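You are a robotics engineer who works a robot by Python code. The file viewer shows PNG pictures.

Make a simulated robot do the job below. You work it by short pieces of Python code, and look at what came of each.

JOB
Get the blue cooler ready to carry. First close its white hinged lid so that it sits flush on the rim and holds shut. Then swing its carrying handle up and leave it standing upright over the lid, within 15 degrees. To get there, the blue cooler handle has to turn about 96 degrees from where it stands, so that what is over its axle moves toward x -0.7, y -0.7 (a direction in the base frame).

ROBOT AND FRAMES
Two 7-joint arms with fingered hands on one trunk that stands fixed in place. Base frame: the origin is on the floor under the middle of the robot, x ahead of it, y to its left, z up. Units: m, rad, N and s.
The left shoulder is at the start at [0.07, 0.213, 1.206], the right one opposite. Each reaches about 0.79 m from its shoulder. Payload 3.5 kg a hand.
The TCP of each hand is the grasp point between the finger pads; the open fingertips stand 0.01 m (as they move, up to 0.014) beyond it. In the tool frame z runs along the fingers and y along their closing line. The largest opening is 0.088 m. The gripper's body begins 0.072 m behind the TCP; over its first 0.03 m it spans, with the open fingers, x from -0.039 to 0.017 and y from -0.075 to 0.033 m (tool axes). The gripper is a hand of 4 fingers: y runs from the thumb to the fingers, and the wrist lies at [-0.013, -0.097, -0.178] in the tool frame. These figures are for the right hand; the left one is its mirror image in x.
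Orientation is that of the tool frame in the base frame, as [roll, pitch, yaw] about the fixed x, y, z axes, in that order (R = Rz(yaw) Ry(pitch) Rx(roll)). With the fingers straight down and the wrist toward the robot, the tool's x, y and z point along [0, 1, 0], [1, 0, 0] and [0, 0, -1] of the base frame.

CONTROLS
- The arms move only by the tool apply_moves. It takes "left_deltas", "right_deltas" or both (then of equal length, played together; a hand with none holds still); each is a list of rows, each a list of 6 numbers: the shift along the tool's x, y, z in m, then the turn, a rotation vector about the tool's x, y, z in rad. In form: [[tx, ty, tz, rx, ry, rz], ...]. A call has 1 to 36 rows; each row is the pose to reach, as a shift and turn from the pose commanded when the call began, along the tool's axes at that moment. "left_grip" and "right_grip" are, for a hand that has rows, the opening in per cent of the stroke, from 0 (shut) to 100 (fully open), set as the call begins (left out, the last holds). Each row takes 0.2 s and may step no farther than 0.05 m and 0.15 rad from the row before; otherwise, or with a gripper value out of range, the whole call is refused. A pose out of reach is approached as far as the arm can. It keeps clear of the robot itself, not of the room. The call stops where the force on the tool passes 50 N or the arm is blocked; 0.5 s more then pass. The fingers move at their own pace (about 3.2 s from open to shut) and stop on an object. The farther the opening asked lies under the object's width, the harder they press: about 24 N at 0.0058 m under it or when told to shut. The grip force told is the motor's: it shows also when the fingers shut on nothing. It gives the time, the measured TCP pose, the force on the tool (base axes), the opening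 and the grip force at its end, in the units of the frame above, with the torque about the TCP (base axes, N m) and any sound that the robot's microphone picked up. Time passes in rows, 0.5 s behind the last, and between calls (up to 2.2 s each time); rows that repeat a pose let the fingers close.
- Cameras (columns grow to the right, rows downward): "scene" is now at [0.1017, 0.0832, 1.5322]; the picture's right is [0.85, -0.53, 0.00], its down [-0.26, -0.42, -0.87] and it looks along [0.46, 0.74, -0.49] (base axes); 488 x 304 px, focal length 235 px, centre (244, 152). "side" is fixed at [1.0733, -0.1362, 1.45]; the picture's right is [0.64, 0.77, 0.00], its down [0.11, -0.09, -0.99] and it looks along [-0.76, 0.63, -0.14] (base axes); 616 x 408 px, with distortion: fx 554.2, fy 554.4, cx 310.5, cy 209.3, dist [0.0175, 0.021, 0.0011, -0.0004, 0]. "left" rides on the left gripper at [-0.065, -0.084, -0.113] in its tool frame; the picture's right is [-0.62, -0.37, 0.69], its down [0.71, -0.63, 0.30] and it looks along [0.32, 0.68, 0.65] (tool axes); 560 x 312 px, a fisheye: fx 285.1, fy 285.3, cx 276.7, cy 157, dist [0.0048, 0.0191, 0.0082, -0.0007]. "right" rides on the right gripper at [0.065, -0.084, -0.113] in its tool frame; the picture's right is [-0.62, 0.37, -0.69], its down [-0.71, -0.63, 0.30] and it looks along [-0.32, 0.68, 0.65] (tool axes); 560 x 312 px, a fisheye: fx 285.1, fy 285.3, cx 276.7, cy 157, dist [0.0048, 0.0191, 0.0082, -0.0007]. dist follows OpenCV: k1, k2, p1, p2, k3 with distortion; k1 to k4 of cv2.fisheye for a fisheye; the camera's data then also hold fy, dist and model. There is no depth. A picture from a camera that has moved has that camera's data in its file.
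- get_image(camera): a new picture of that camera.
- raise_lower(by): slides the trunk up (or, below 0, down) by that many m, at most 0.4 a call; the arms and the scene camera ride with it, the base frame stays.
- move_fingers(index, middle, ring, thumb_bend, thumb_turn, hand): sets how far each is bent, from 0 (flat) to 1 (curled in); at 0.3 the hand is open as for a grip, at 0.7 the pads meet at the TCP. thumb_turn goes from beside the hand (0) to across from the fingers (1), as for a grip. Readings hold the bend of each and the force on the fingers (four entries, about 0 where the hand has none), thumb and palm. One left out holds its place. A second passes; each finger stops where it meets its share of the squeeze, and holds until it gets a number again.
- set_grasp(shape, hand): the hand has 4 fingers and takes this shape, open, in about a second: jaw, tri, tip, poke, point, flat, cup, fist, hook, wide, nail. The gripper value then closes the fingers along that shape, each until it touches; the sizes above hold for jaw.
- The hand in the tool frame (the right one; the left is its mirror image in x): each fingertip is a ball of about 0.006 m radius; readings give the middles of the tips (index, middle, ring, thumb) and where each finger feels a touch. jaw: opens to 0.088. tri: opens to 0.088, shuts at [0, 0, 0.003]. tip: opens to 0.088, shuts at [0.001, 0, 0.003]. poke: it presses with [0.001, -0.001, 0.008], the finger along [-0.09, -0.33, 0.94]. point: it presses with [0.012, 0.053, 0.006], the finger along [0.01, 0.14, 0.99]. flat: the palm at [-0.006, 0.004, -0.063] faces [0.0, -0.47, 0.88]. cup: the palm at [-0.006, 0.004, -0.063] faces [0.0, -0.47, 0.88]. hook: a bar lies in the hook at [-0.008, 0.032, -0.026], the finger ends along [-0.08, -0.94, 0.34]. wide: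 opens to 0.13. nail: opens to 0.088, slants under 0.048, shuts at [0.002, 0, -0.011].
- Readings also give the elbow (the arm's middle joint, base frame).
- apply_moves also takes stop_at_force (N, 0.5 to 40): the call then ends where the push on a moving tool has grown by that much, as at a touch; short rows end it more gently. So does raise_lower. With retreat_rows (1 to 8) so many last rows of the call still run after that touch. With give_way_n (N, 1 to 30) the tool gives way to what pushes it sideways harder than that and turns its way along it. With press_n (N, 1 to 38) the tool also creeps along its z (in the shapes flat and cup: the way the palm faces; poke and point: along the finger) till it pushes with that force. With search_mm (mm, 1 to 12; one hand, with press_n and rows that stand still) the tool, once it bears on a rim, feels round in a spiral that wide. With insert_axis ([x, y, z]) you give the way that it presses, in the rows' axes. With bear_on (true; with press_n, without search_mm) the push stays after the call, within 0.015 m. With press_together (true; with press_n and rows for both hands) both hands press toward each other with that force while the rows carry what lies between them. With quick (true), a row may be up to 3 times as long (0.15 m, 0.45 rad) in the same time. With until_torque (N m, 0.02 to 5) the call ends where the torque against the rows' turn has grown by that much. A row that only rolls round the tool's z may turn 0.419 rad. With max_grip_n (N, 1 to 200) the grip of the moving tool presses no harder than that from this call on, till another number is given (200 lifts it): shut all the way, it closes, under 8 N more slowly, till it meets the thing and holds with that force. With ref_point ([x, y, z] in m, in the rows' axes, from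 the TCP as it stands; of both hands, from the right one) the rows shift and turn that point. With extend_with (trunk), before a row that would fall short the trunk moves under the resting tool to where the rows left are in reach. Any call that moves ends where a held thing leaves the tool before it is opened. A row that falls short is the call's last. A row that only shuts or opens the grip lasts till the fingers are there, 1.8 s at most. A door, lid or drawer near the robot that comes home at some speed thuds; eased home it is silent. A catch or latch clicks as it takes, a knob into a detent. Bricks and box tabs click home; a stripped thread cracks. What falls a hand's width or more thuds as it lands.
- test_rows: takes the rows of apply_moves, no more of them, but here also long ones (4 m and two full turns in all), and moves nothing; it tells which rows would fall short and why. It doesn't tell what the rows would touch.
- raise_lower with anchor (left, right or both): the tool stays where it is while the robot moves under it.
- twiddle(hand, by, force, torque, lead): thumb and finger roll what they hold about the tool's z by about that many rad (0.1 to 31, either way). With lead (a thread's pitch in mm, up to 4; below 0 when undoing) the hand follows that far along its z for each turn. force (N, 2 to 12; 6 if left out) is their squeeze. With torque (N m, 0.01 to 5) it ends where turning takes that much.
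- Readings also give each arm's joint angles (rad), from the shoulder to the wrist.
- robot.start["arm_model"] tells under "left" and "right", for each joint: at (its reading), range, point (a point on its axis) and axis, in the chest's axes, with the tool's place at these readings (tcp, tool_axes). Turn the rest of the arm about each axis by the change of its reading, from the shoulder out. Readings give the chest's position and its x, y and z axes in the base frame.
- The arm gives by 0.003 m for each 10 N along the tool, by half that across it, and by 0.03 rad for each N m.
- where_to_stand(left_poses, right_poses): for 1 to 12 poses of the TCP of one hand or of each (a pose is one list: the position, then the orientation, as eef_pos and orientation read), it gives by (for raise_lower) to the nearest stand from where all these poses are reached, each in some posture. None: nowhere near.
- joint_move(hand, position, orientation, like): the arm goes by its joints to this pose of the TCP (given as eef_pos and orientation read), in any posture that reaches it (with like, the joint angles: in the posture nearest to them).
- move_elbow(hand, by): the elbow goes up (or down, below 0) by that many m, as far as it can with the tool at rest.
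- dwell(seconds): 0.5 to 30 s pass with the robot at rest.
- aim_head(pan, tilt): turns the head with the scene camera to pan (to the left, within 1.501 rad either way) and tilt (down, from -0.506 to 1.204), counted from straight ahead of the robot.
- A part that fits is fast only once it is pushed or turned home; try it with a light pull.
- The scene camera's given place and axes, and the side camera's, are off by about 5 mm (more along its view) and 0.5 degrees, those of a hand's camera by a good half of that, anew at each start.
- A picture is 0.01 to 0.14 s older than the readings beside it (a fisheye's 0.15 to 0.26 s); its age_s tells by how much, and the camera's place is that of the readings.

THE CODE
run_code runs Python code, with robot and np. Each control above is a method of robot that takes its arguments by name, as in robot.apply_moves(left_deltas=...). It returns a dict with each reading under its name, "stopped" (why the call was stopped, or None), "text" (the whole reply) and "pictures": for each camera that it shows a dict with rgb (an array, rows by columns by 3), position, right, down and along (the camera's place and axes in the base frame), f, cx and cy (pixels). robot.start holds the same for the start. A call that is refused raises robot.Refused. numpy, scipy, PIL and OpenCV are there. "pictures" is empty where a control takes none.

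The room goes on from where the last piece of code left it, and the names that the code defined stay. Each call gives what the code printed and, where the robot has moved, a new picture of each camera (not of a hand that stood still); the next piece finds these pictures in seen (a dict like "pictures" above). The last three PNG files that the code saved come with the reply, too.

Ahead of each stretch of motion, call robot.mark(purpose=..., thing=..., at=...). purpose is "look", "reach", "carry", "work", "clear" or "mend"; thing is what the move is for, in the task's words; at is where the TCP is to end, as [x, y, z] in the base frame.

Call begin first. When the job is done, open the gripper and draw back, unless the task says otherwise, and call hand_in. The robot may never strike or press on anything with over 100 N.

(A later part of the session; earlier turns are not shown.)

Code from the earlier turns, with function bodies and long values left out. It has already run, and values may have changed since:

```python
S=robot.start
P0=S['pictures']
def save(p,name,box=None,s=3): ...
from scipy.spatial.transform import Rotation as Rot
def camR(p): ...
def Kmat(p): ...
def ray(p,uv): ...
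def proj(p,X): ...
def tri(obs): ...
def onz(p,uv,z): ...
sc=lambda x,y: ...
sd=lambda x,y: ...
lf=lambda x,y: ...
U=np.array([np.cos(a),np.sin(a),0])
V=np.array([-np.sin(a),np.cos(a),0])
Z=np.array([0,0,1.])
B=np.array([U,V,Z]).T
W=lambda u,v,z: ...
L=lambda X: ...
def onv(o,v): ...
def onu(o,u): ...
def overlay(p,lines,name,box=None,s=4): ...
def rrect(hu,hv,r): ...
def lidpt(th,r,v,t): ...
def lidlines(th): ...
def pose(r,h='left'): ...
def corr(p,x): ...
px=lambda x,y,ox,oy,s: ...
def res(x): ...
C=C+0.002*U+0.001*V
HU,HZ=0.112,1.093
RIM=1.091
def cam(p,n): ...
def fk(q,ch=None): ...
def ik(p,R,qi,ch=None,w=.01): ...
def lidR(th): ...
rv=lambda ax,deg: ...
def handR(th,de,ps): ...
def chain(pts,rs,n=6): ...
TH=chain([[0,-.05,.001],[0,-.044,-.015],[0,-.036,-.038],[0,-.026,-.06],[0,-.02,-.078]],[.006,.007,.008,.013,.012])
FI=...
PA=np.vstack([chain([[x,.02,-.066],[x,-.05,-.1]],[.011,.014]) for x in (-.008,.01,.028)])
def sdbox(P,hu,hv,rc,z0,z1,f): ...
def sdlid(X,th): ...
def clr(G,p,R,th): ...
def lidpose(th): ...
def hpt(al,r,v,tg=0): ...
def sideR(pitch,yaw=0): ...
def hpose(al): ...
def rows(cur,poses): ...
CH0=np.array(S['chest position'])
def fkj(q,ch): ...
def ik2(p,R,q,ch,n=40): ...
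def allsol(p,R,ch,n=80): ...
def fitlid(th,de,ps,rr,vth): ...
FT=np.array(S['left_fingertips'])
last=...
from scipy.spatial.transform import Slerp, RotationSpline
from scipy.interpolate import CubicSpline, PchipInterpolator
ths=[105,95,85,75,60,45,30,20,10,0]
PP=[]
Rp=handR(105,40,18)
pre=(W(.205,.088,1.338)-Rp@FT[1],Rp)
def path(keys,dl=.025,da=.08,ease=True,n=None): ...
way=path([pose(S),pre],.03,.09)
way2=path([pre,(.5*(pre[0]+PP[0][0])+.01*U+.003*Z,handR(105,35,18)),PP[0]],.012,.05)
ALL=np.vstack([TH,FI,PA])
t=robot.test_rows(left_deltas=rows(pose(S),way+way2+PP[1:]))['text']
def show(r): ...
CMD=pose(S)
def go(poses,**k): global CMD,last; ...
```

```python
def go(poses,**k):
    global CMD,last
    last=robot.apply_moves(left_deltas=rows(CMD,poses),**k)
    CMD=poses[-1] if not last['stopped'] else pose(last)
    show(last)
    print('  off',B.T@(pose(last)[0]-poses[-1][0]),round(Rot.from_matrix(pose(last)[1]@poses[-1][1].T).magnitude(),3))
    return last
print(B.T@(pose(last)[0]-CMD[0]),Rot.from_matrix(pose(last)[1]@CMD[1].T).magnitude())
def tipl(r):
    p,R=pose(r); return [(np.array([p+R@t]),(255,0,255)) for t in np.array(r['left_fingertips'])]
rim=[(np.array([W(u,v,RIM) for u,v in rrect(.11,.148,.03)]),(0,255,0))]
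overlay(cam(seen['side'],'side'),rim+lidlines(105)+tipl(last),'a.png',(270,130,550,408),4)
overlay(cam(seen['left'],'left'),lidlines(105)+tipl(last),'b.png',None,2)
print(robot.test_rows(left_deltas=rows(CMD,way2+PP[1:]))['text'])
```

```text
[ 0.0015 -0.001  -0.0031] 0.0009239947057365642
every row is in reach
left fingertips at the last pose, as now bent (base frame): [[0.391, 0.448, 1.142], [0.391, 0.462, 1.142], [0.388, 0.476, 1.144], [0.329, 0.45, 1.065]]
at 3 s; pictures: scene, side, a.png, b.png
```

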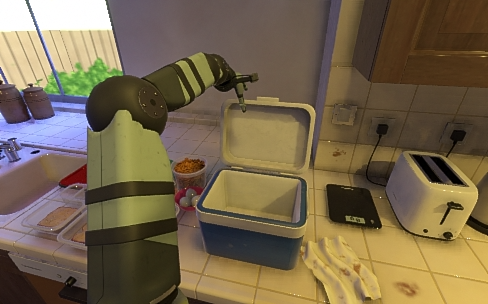

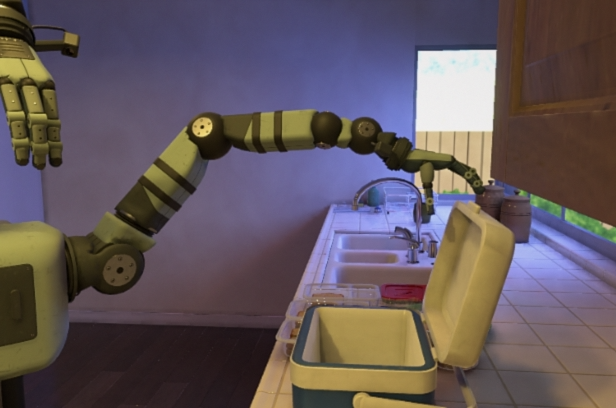

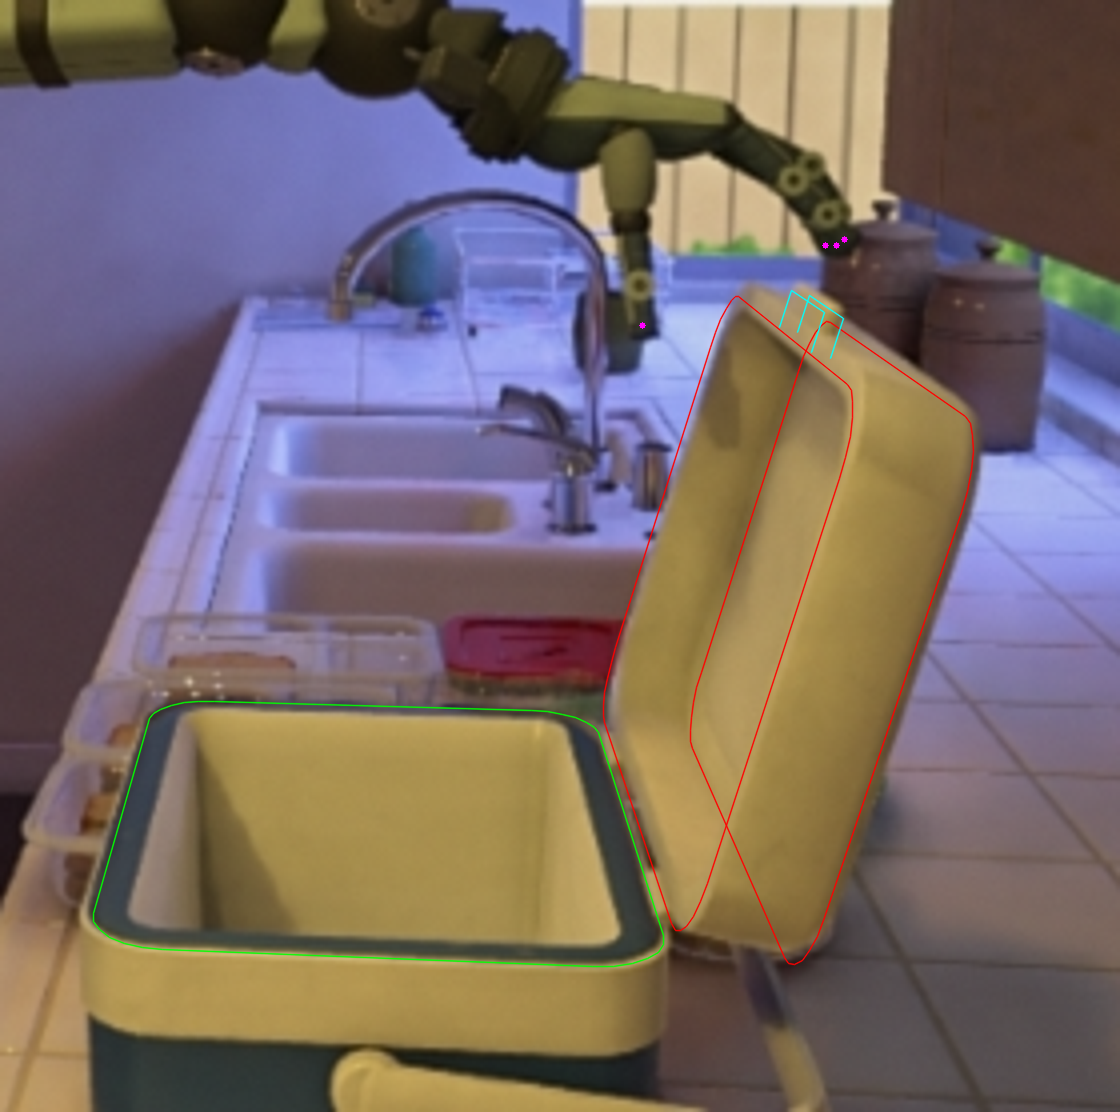

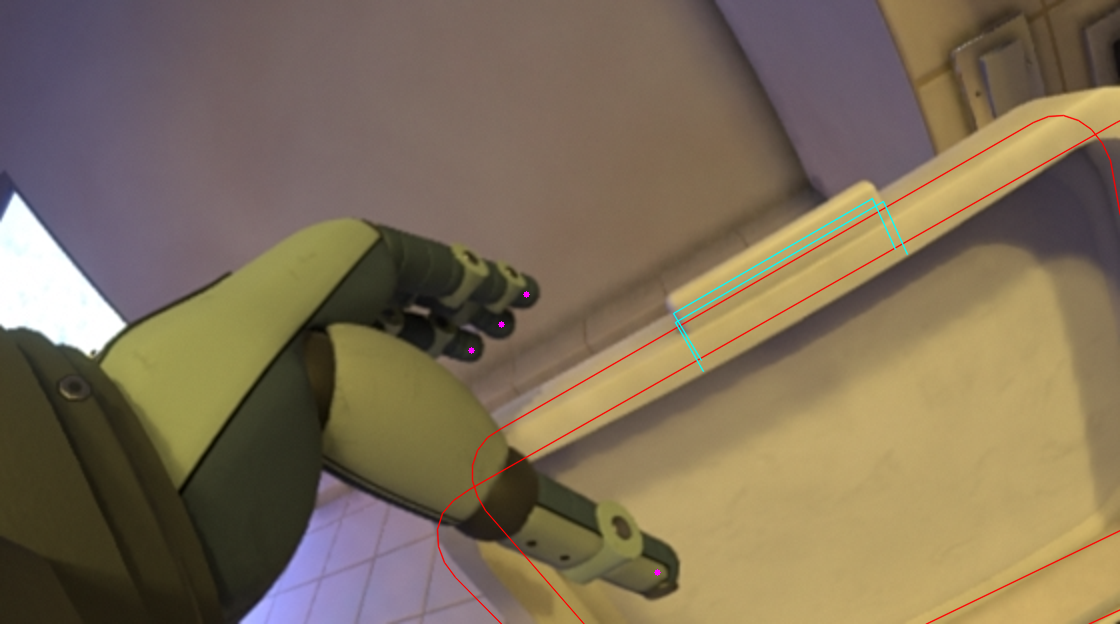

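```python
HU=0.114
def sdlid(X,th):
    r,t=lidR(th); D=X-W(HU,0,HZ); P=np.c_[HU-D@r,D@V,D@t]
    return np.minimum(sdbox(P,.112,.149,.03,0,.044,.008),sdbox(P+[.116,0,0],.011,.034,.002,.003,.011,.001))
def lidlines(th):
    out=[]
    for t in (0,0.044): out.append((np.array([lidpt(th,HU-u,v,t) for u,v in rrect(.112,.149,.03)]),(255,0,0)))
    for t in (0.003,0.011): out.append((np.array([lidpt(th,r,v,t) for r,v in [(.226,.034),(.241,.034),(.241,-.034),(.226,-.034)]]),(0,255,255)))
    return out
def lp(th):
    return fitlid(th,np.interp(th,[0,60,105],[-38,2,30]),np.interp(th,[0,60,105],[42,31,18]),np.interp(th,[0,30,60,105],[.213,.209,.203,.189]),np.interp(th,[0,50,105],[.006,.014,.075]))[:2]
PP=[lp(t) for t in ths]
way2=path([pre,(.5*(pre[0]+PP[0][0])+.01*U+.003*Z,handR(105,35,18)),PP[0]],.012,.05)
arc=path(PP[:5],.011,.05)
t=robot.test_rows(left_deltas=rows(CMD,way2+arc+PP[5:]))['text']; print(t,len(way2),len(arc))
if t.startswith('every'):
    go(way2)
    if np.linalg.norm(last['left_contact_force'])<3:
        robot.mark(purpose='work',thing='white hinged lid of the blue cooler',at=list(PP[-1][0]))
        go(arc)
    overlay(cam(last['pictures']['side'],'side'),rim+lidlines(60)+tipl(last),'a.png',(250,130,550,408),4)
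```

```text
every row is in reach
left fingertips at the last pose, as now bent (base frame): [[0.389, 0.447, 1.143], [0.39, 0.461, 1.143], [0.387, 0.475, 1.145], [0.327, 0.449, 1.065]] 7 18
t 5.7 stop None tcp [0.1956 0.0802 1.2677] F [-0.2828  0.0012  0.3   ] ff [0.0, 0.1, 0.1, 0.0, 0.1, 0.0] q [-0.424, 2.398, 2.564, 0.798, -0.002, -0.648, 0.009] chest 1.2063
   left joints allow a turn about the tool's z of: [0.349, -0.698]
  off [-0.0002 -0.0004  0.0009] 0.003
t 9.8 stop None tcp [0.0306 0.0218 1.28  ] F [-1.1289  0.5706  0.4   ] ff [0.0, 0.0, 0.1, 0.0, 1.2, 0.0] q [0.574, 2.477, 2.365, 1.936, 0.072, 0.01, -0.389] chest 1.2051
   left_touch: [-, -, -, [-0.0089, -0.0311, -0.0391]]
   left joints allow a turn about the tool's z of: [1.571, -0.349]
  off [-0.0027 -0.0016 -0.0008] 0.005
Traceback (most recent call last):
  File "code16", line 22, in <module>
    overlay(cam(last['pictures']['side'],'side'),rim+lidlines(60)+tipl(last),'a.png',(250,130,550,408),4)
                ~~~~~~~~~~~~~~~~^^^^^^^^
KeyError: 'side'
at 10 s; pictures: scene, left, side
```

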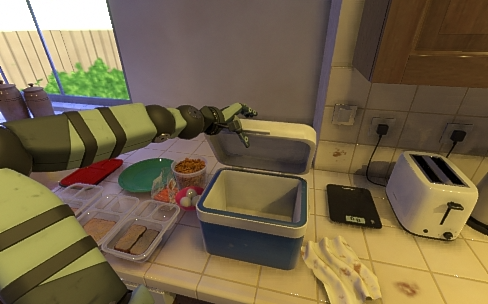

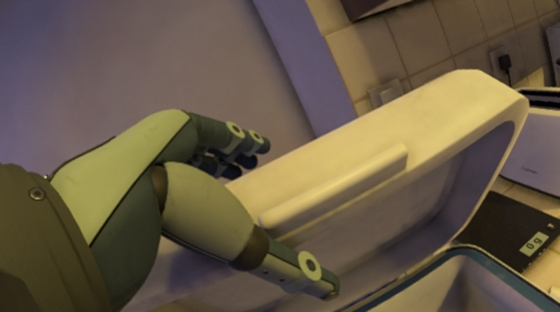

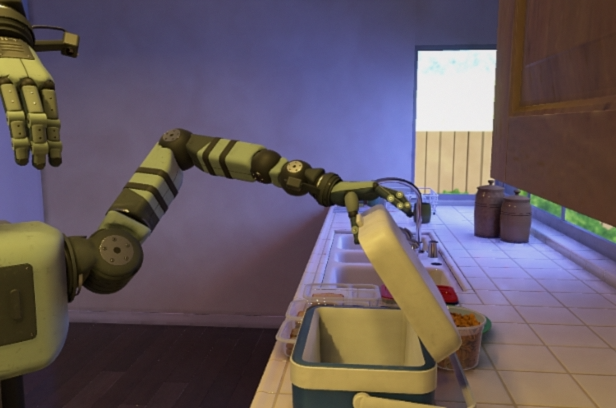

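```python
p,R=pose(last); X=p+R@[-0.0089,-0.0311,-0.0391]; D=L(X)-[HU,0,HZ]; print(D,np.hypot(D[0],D[2]),np.degrees(np.arctan2(D[2],-D[0])),last['left_fingertips'])
overlay(cam(seen['side'],'side'),rim+lidlines(58)+tipl(last),'a.png',(250,130,550,408),4)
overlay(cam(seen['left'],'left'),rim+lidlines(58)+tipl(last),'b.png',None,2)
def lp(th):
    return fitlid(th,np.interp(th,[0,60,105],[-38,2,30]),np.interp(th,[0,60,105],[42,31,18]),np.interp(th,[0,30,60,105],[.215,.208,.203,.189]),np.interp(th,[0,40,60],[-.002,.006,.025]))[:2]
TH2=[50,40,30,20,12,6,0]
P2=[lp(t) for t in TH2]
def sdbody(X):
    return sdbox((X-C)@B,.112,.149,.03,.915,RIM,.002)
for t,(p,R) in zip(TH2,P2):
    X=p+TH[:,:3]@R.T; d=sdlid(X,t)-TH[:,3]
    print(t,L(p),'thumb tip',L(X[0]),'r',round((X[0]-W(HU,0,HZ))@lidR(t)[0],4),'gap',d.min().round(4),TH[d.argmin(),:3],'body',(sdbody(X)-TH[:,3]).min().round(4),'cam',L(p+R@[-.065,-.084,-.113]))
```

```text
[-0.1301  0.0338  0.2029] 0.24096877366162778 57.33463346530962 [[-0.0065, 0.0487, 0.0021], [0.009, 0.0496, 0.0028], [0.0231, 0.0505, 0.0003], [-0.0008, -0.0504, 0.0006]]
50 [-0.0045  0.0108  1.2607] thumb tip [-0.0444  0.0125  1.2306] r 0.2072 gap 0.0052 [ 0.     -0.03   -0.0512] body 0.1336 cam [-0.1488  0.021   1.3167]
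40 [-0.036  -0.0018  1.2352] thumb tip [-0.0732  0.0032  1.2022] r 0.2136 gap 0.0041 [ 0.     -0.03   -0.0512] body 0.1052 cam [-0.1832  0.0171  1.2802]
30 [-0.0614 -0.0071  1.2052] thumb tip [-0.0954  0.0015  1.1696] r 0.2197 gap 0.0039 [ 0.     -0.03   -0.0512] body 0.0726 cam [-0.2102  0.02    1.2392]
20 [-0.0804 -0.0125  1.1739] thumb tip [-0.1108 -0.0001  1.1361] r 0.226 gap 0.0035 [ 0.     -0.032  -0.0468] body 0.0391 cam [-0.2298  0.022   1.1972]
12 [-0.0912 -0.0168  1.1484] thumb tip [-0.1184 -0.0013  1.1094] r 0.2307 gap 0.0029 [ 0.    -0.036 -0.038] body 0.014 cam [-0.2404  0.0228  1.1635]
6 [-0.0971 -0.02    1.1278] thumb tip [-0.1219 -0.0022  1.0881] r 0.2341 gap 0.0021 [ 0.     -0.0376 -0.0334] body 0.0039 cam [-0.2459  0.023   1.1369]
0 [-0.101  -0.0232  1.107 ] thumb tip [-0.1233 -0.0031  1.067 ] r 0.2373 gap 0.0015 [ 0.     -0.0392 -0.0288] body 0.0053 cam [-0.2491  0.0227  1.1104]
at 10 s; pictures: a.png, b.png
```

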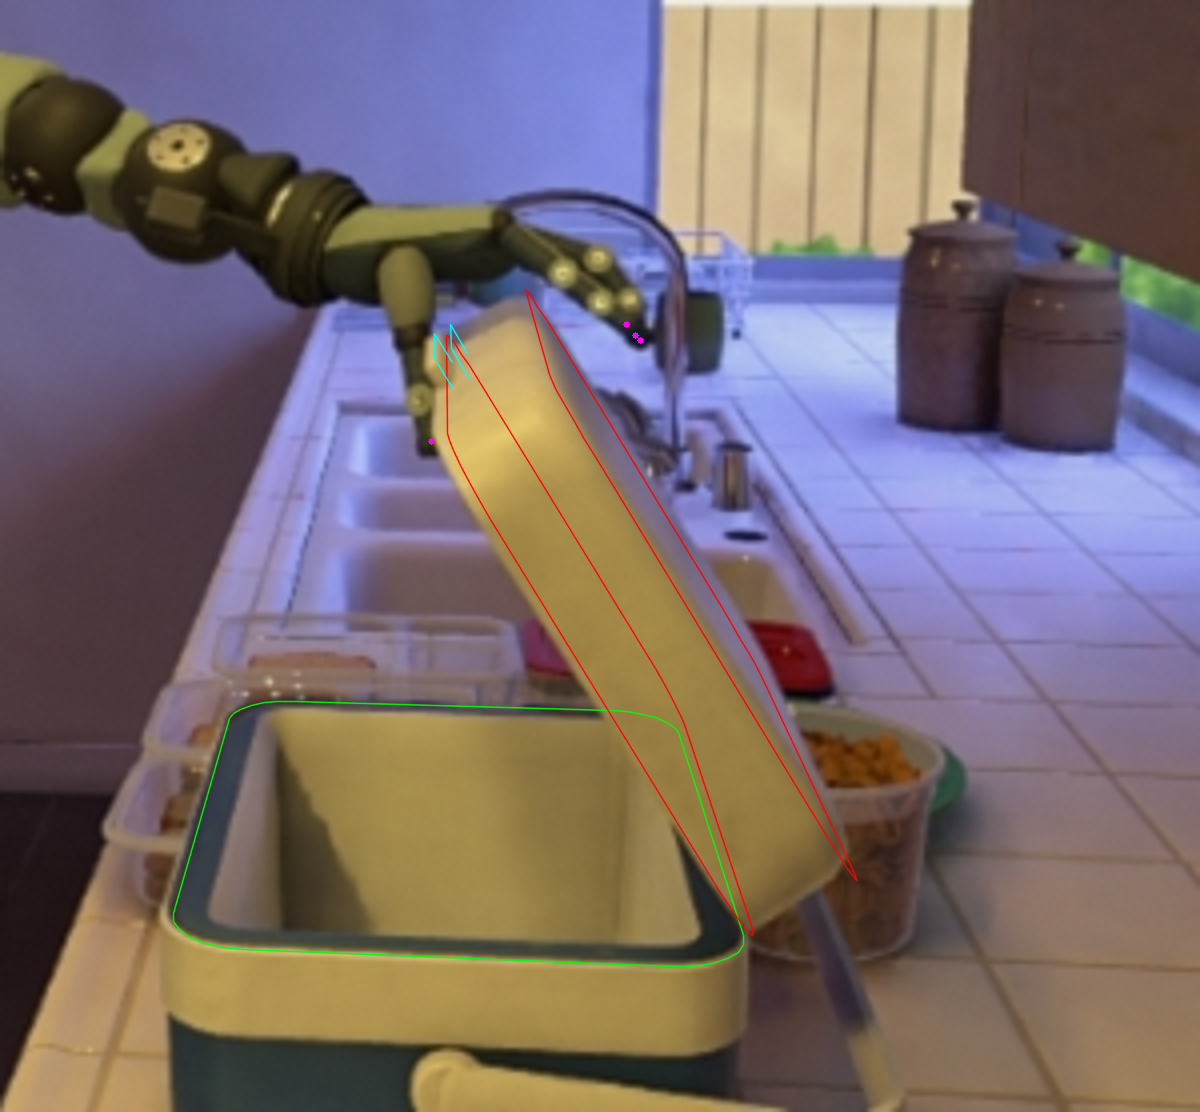

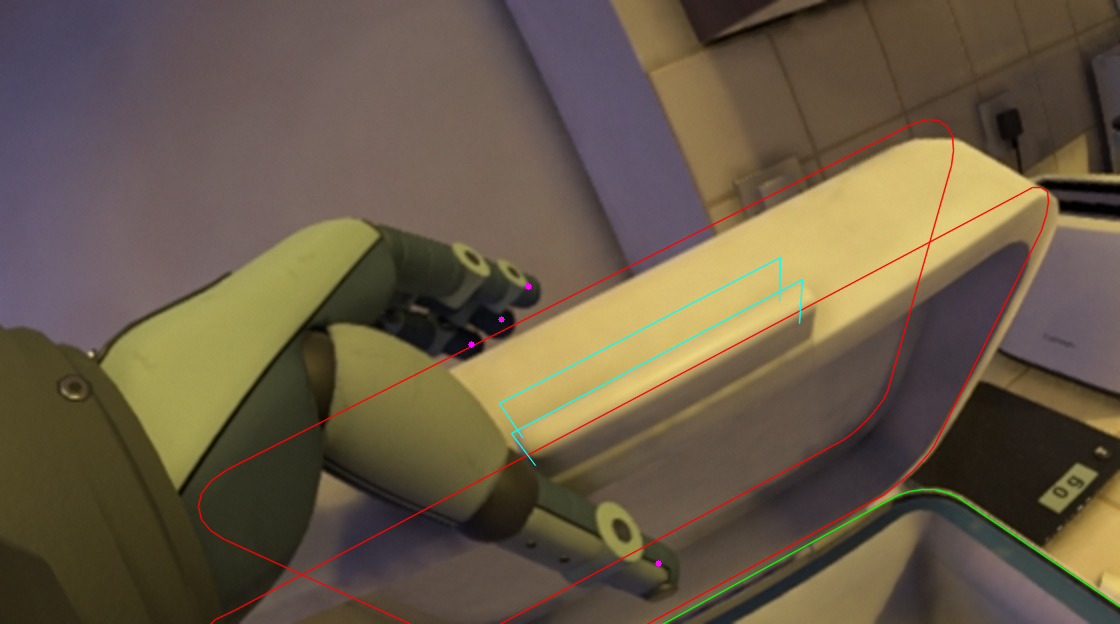

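```python
arc=path([CMD]+P2[:4],.009,.05)
t=robot.test_rows(left_deltas=rows(CMD,arc+P2[4:]))['text']; print(t,len(arc))
if t.startswith('every'): go(arc)
print(last['left_fingertips'])
```

```text
every row is in reach
left fingertips at the last pose, as now bent (base frame): [[0.394, 0.439, 1.144], [0.394, 0.454, 1.144], [0.392, 0.468, 1.147], [0.331, 0.441, 1.066]] 20
t 14.2 stop None tcp [-0.0822 -0.0125  1.1735] F [-1.3389  1.0665 -1.5   ] ff [0.1, 0.1, 0.0, 0.0, 1.9, 0.0] q [1.25, 2.414, 1.677, 2.431, -0.176, 0.173, -1.276] chest 1.2048
   left_touch: [-, -, -, [0.0004, -0.0399, -0.0211]]
   left joints allow a turn about the tool's z of: [2.443, -0.175]
  off [-0.0018  0.     -0.0004] 0.002
[[-0.0065, 0.0487, 0.0021], [0.009, 0.0496, 0.0028], [0.0231, 0.0505, 0.0003], [-0.0014, -0.0471, 0.0009]]
at 15 s; pictures: scene, left, side
```

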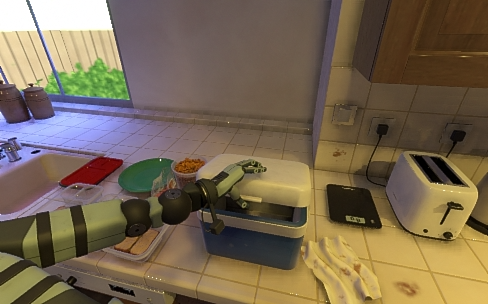

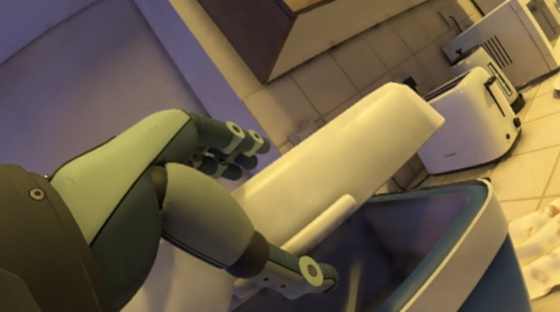

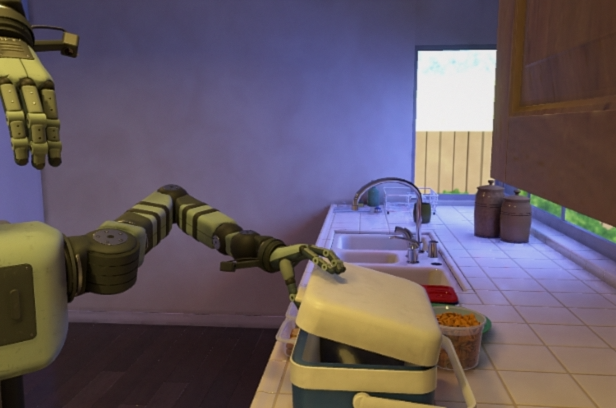

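```python
p,R=pose(last); X=p+R@[0.0004,-0.0399,-0.0211]; D=L(X)-[HU,0,HZ]; print(D,np.hypot(D[0],D[2]),np.degrees(np.arctan2(D[2],-D[0])))
k12,k6,k2=lp(12),lp(6),lp(3)
keys=[CMD,(k12[0]-.003*U,k12[1]),(k6[0]-.004*U,k6[1]),(k2[0]-.004*U,k2[1])]
arc=path(keys,.0045,.03)
print(len(arc),[round(float(sdbody(np.array([p+R@[-.0014,-.0471,.001]]))[0]-.006),4) for p,R in arc])
robot.mark(purpose='work',thing='white hinged lid of the blue cooler',at=list(arc[-1][0]))
go(arc); print(last['left_fingertips'])
```

```text
[-0.2317  0.0101  0.0643] 0.2404987733845478 15.505278678573648
15 [0.0394, 0.0366, 0.0333, 0.0297, 0.0257, 0.0217, 0.0178, 0.0141, 0.0109, 0.0087, 0.0075, 0.0075, 0.008, 0.0082, 0.0084]
t 19.6 stop None tcp [-0.1053 -0.0223  1.1166] F [ 0.9183 -0.2161 -0.1   ] ff [0.0, 0.0, 0.0, 0.0, 0.0, 0.0] q [1.363, 2.375, 1.295, 2.468, -0.389, 0.094, -1.761] chest 1.2064
   left joints allow a turn about the tool's z of: [2.094, 0.0]
   heard: click
  off [-0.0019 -0.0007 -0.0006] 0.003
[[-0.0065, 0.0487, 0.0021], [0.009, 0.0496, 0.0028], [0.0231, 0.0505, 0.0003], [-0.0001, -0.0514, 0.0004]]
at 20 s; pictures: scene, left, side
```

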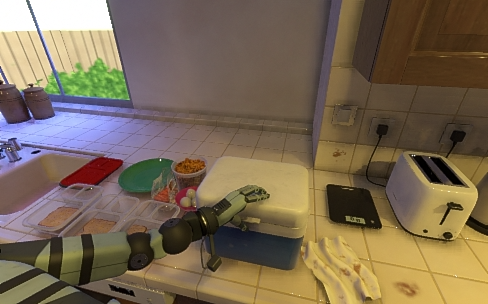

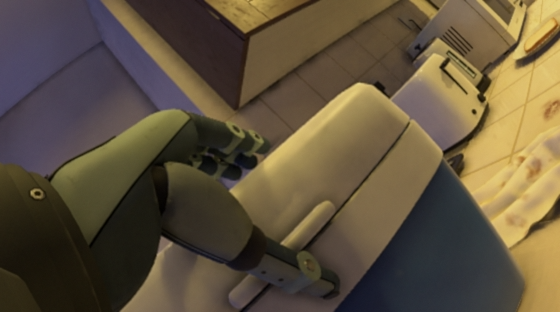

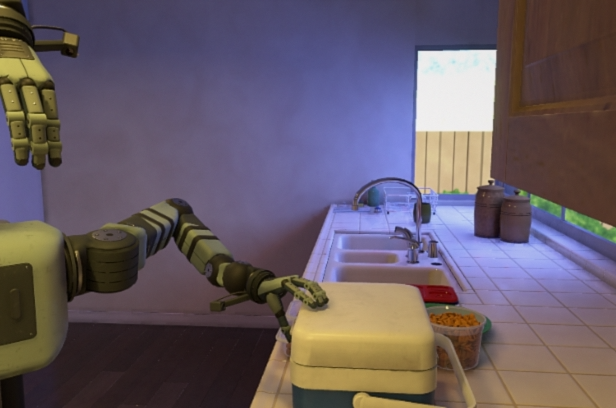

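```python
P1=dict(seen)
save(seen['side'],'a.png',(280,270,490,408),6)
save(seen['left'],'b.png',(200,70,480,312),4)
overlay(cam(seen['side'],'side'),rim+lidlines(0)+tipl(last),'c.png',(280,270,490,408),6)
p,R=pose(last); print([L(p+R@t) for t in np.array(last['left_fingertips'])])
```

```text
[array([-0.085 , -0.0471,  1.1539]), array([-0.0739, -0.0362,  1.1536]), array([-0.0656, -0.0247,  1.1553]), array([-0.1298, -0.0026,  1.0759])]
at 20 s; pictures: a.png, b.png, c.png
```

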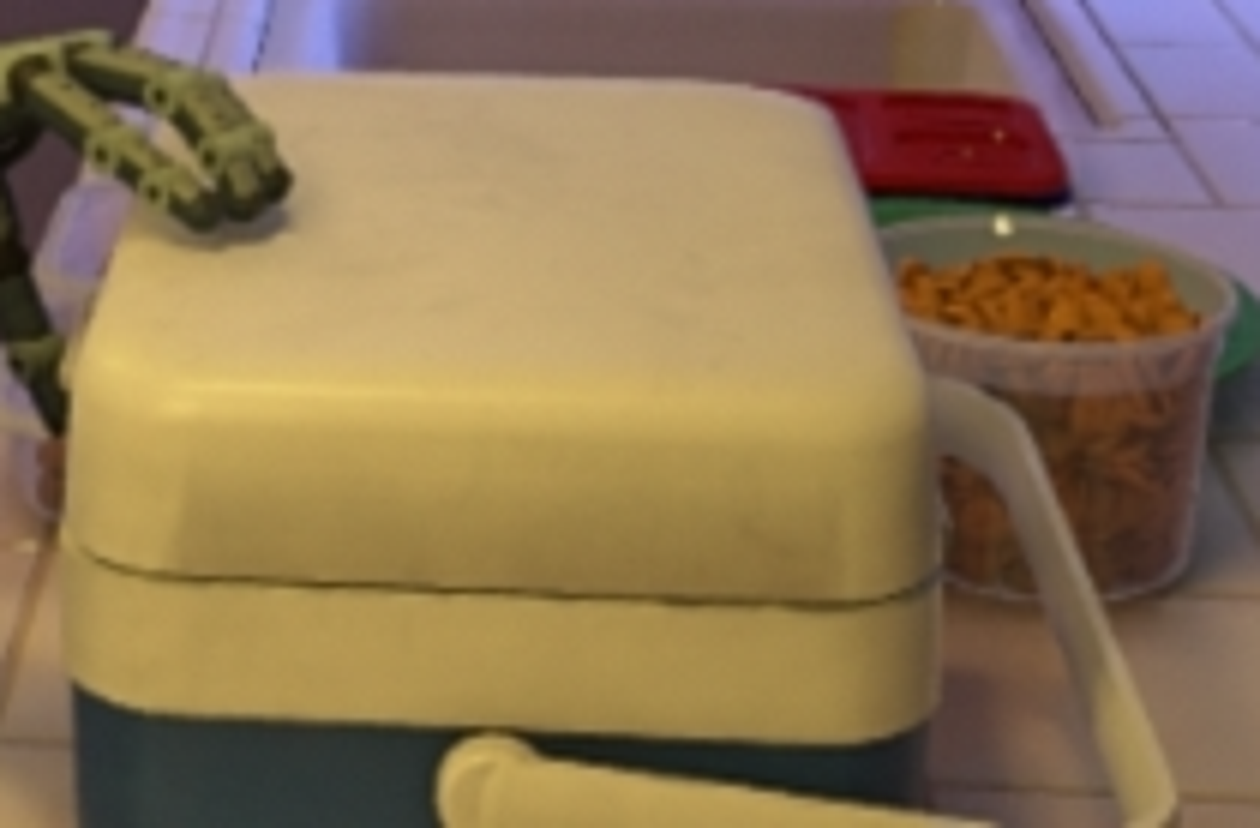

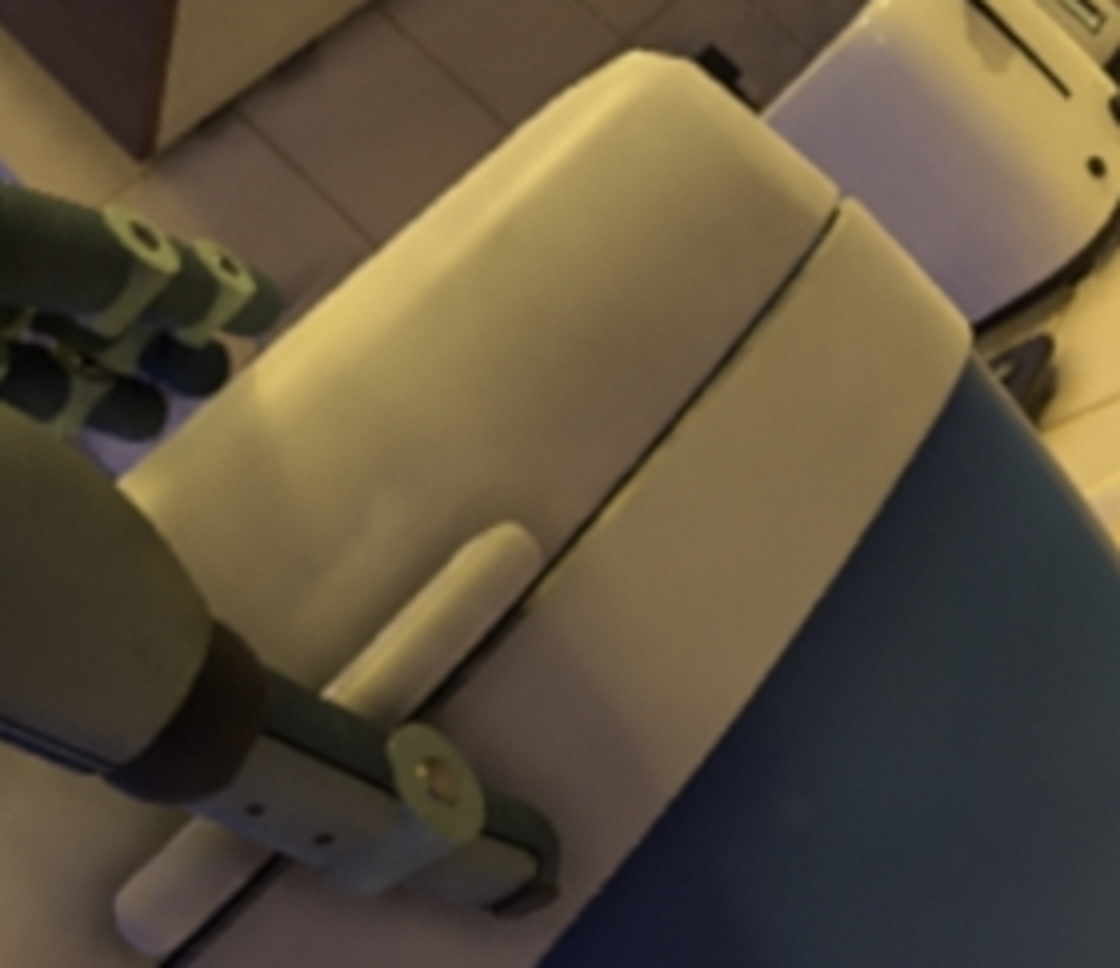

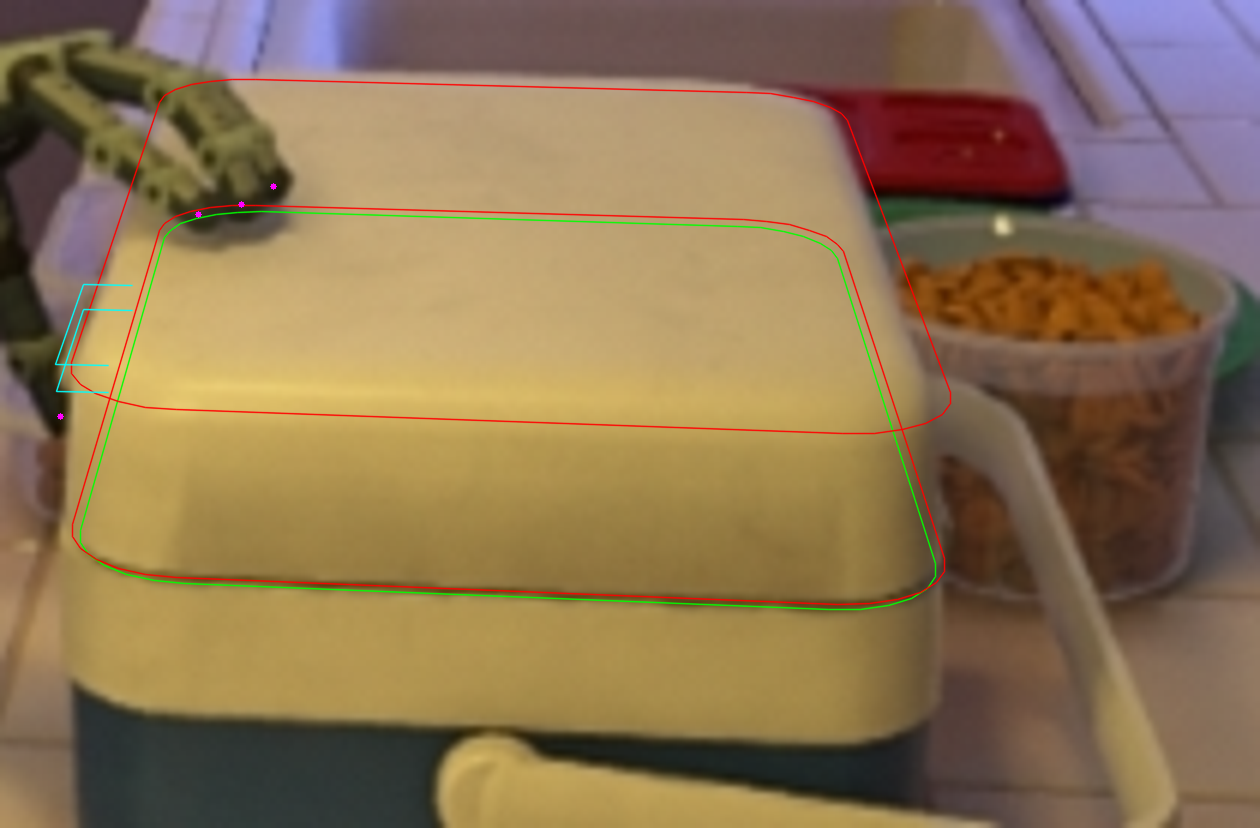

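```python
pr=[(CMD[0]-d*Z,CMD[1]) for d in (.003,.005,.007,.009,.011,.013,.015,.017)]
robot.mark(purpose='work',thing='white hinged lid of the blue cooler',at=list(pr[-1][0]))
go(pr,stop_at_force=10); p,R=pose(last); print([L(p+R@t) for t in np.array(last['left_fingertips'])])
AU,AZ,RB,HV,RC,SW=-0.002,1.051,.163,.158,.03,.02
def hline(al,tg):
    pts=[(0,HV)]+[(RB-RC+RC*np.sin(a),HV-RC+RC*np.cos(a)) for a in np.linspace(0,np.pi/2,8)]
    pts=pts+[(r,-v) for r,v in pts[::-1]]
    return np.array([hpt(al,r,v,tg) for r,v in pts])
def hl(al): return [(hline(al,SW/2),(255,0,0)),(hline(al,-SW/2),(0,255,0))]
overlay(cam(P1['side'],'side'),hl(96),'a.png',(340,310,500,408),8)
overlay(cam(P0['left'],'left'),hl(96)+rim,'b.png',(280,120,420,220),8)
```

```text
t 22.2 stop stopped in row 8 (left hand): the force on the tool changed by as much as was asked; the commanded pose now lies on the row's line, as far along as the tool got tcp [-0.104  -0.0213  1.1097] F [ 2.1194 -0.4335  6.4   ] ff [3.0, 3.3, 1.0, 0.0, 0.0, 0.0] q [1.393, 2.36, 1.229, 2.449, -0.429, 0.073, -1.808] chest 1.2074
   left_touch: [[-0.0047, 0.0455, 0.005], [0.0095, 0.0468, 0.0065], [0.023, 0.0451, 0.0029], -]
   left joints allow a turn about the tool's z of: [2.094, -0.175]
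   stopped in row 8 (left hand): the force on the tool changed by as much as was asked; the commanded pose now lies on the row's line, as far along as the tool got
  off [-0.0007  0.0003  0.0095] 0.023
[array([-0.0833, -0.0444,  1.1477]), array([-0.0732, -0.0349,  1.1473]), array([-0.0653, -0.0233,  1.1474]), array([-0.1278, -0.002 ,  1.0684])]
at 23 s; pictures: scene, left, side, a.png, b.png
```

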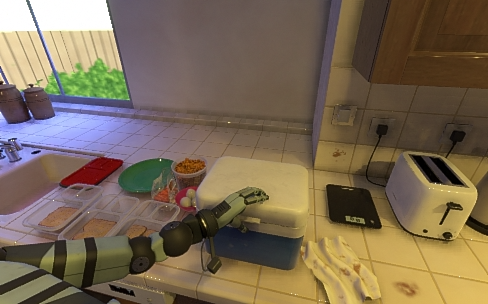

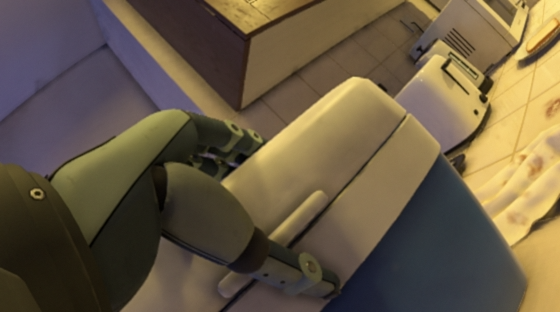

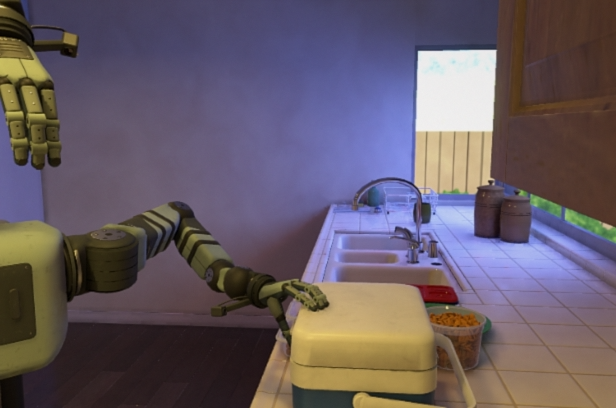

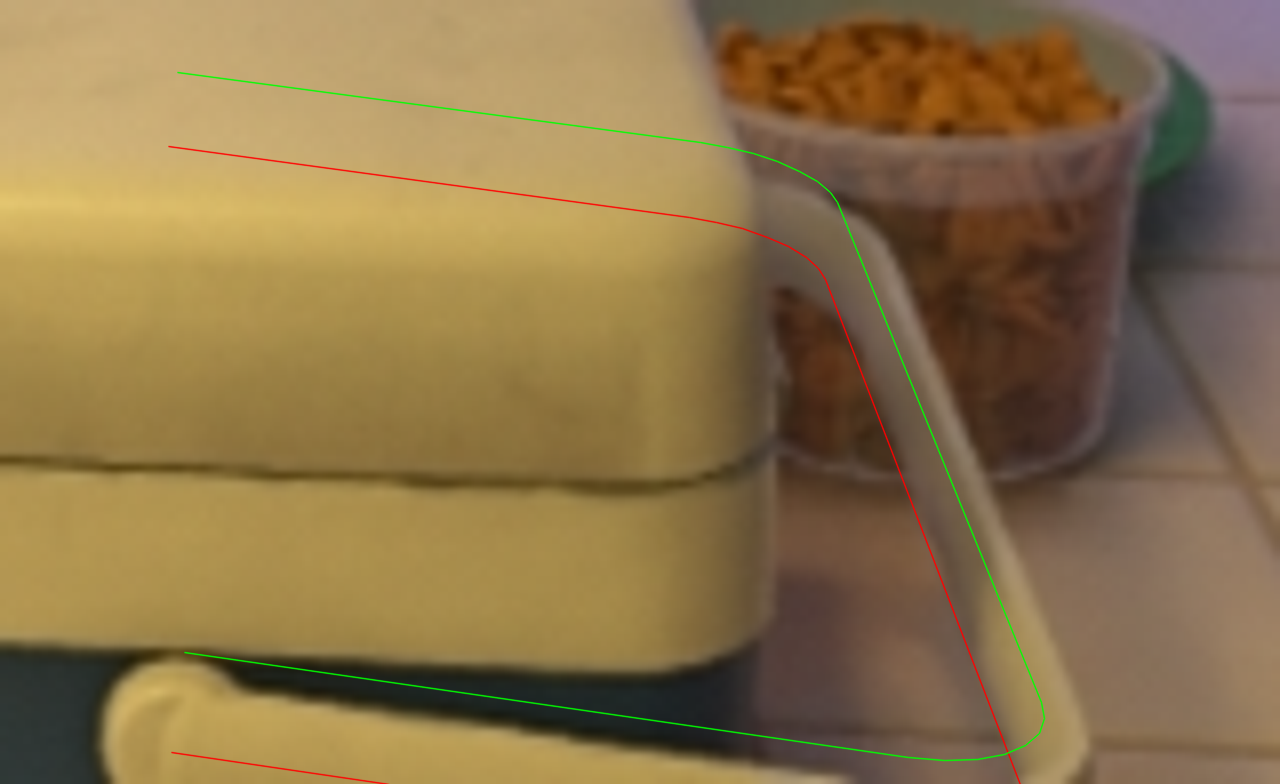

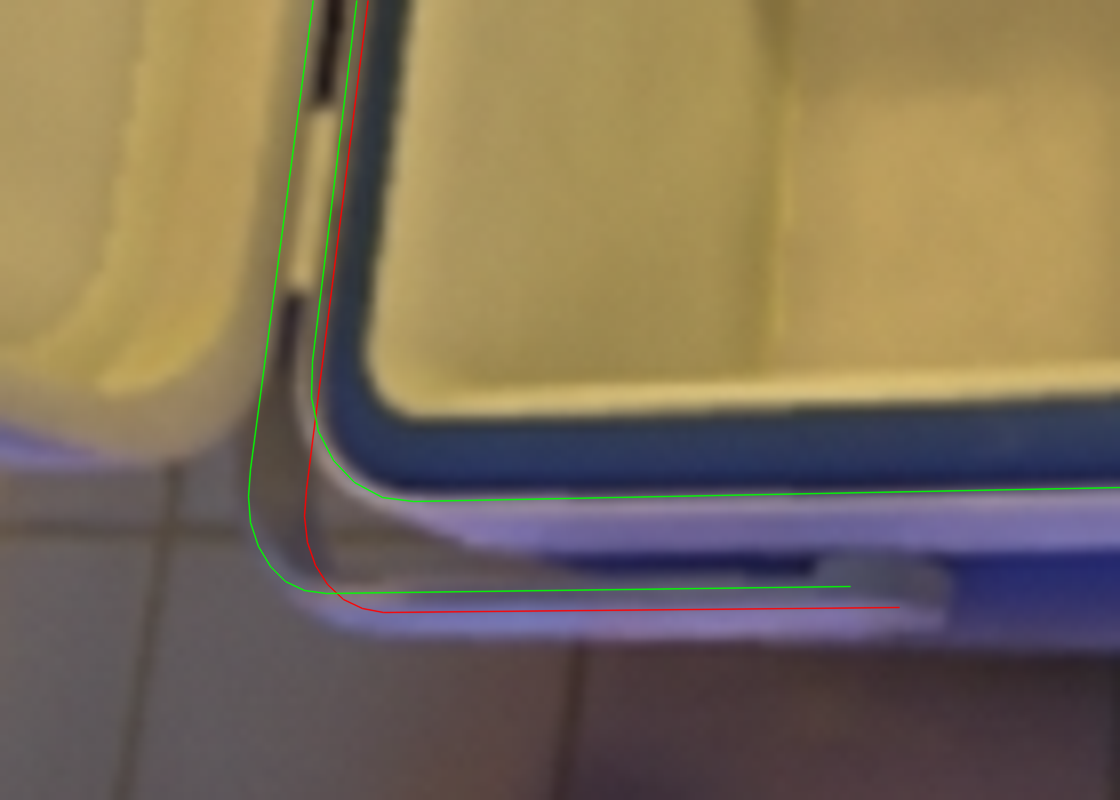

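```python
AU,AZ,RB,HV,RC,SW=-0.001,1.042,.168,.164,.035,.024
def hline(al,tg,o=0):
    pts=[(0,HV+o)]+[(RB-RC+(RC+o)*np.sin(a),HV-RC+(RC+o)*np.cos(a)) for a in np.linspace(0,np.pi/2,8)]
    pts=pts+[(r,-v) for r,v in pts[::-1]]
    return np.array([hpt(al,r,v,tg) for r,v in pts])
def hl(al): return [(hline(al,s*SW/2,o),c) for s,c in ((1,(255,0,0)),(-1,(0,255,0))) for o in (-.003,.003)]
s1=cam(P1['side'],'side'); l0=cam(P0['left'],'left'); s0=cam(P0['scene'],'scene')
X,e=tri([(s1,px(1040,285,280,270,6)),(s0,px(97,432,170,80,5)),(l0,px(545,808,180,110,5))]); TUB=L(X); print('tub',TUB,e)
X,e=tri([(s0,px(575,595,0,0,3)),(l0,px(900,722,180,110,5))]); EGG=L(X); print('bowl',EGG,e)
circ=lambda c,r:(np.array([W(c[0]+r*np.cos(a),c[1]+r*np.sin(a),c[2]) for a in np.linspace(0,6.283,30)]),(0,255,255))
ex=[circ(TUB,.062),circ(EGG,.055)]
overlay(s1,hl(96)+ex,'a.png',(340,300,500,408),8)
overlay(l0,hl(96)+rim+ex,'b.png',(250,140,420,312),6)
```

```text
tub [0.206  0.3126 1.013 ] [array([-1.4,  1.8]), array([ 0.1, -0.9]), array([-0.8,  0.3])]
bowl [0.0869 0.2566 0.9495] [array([ 0.3, -0.2]), array([0.4, 0.4])]
at 23 s; pictures: a.png, b.png
```

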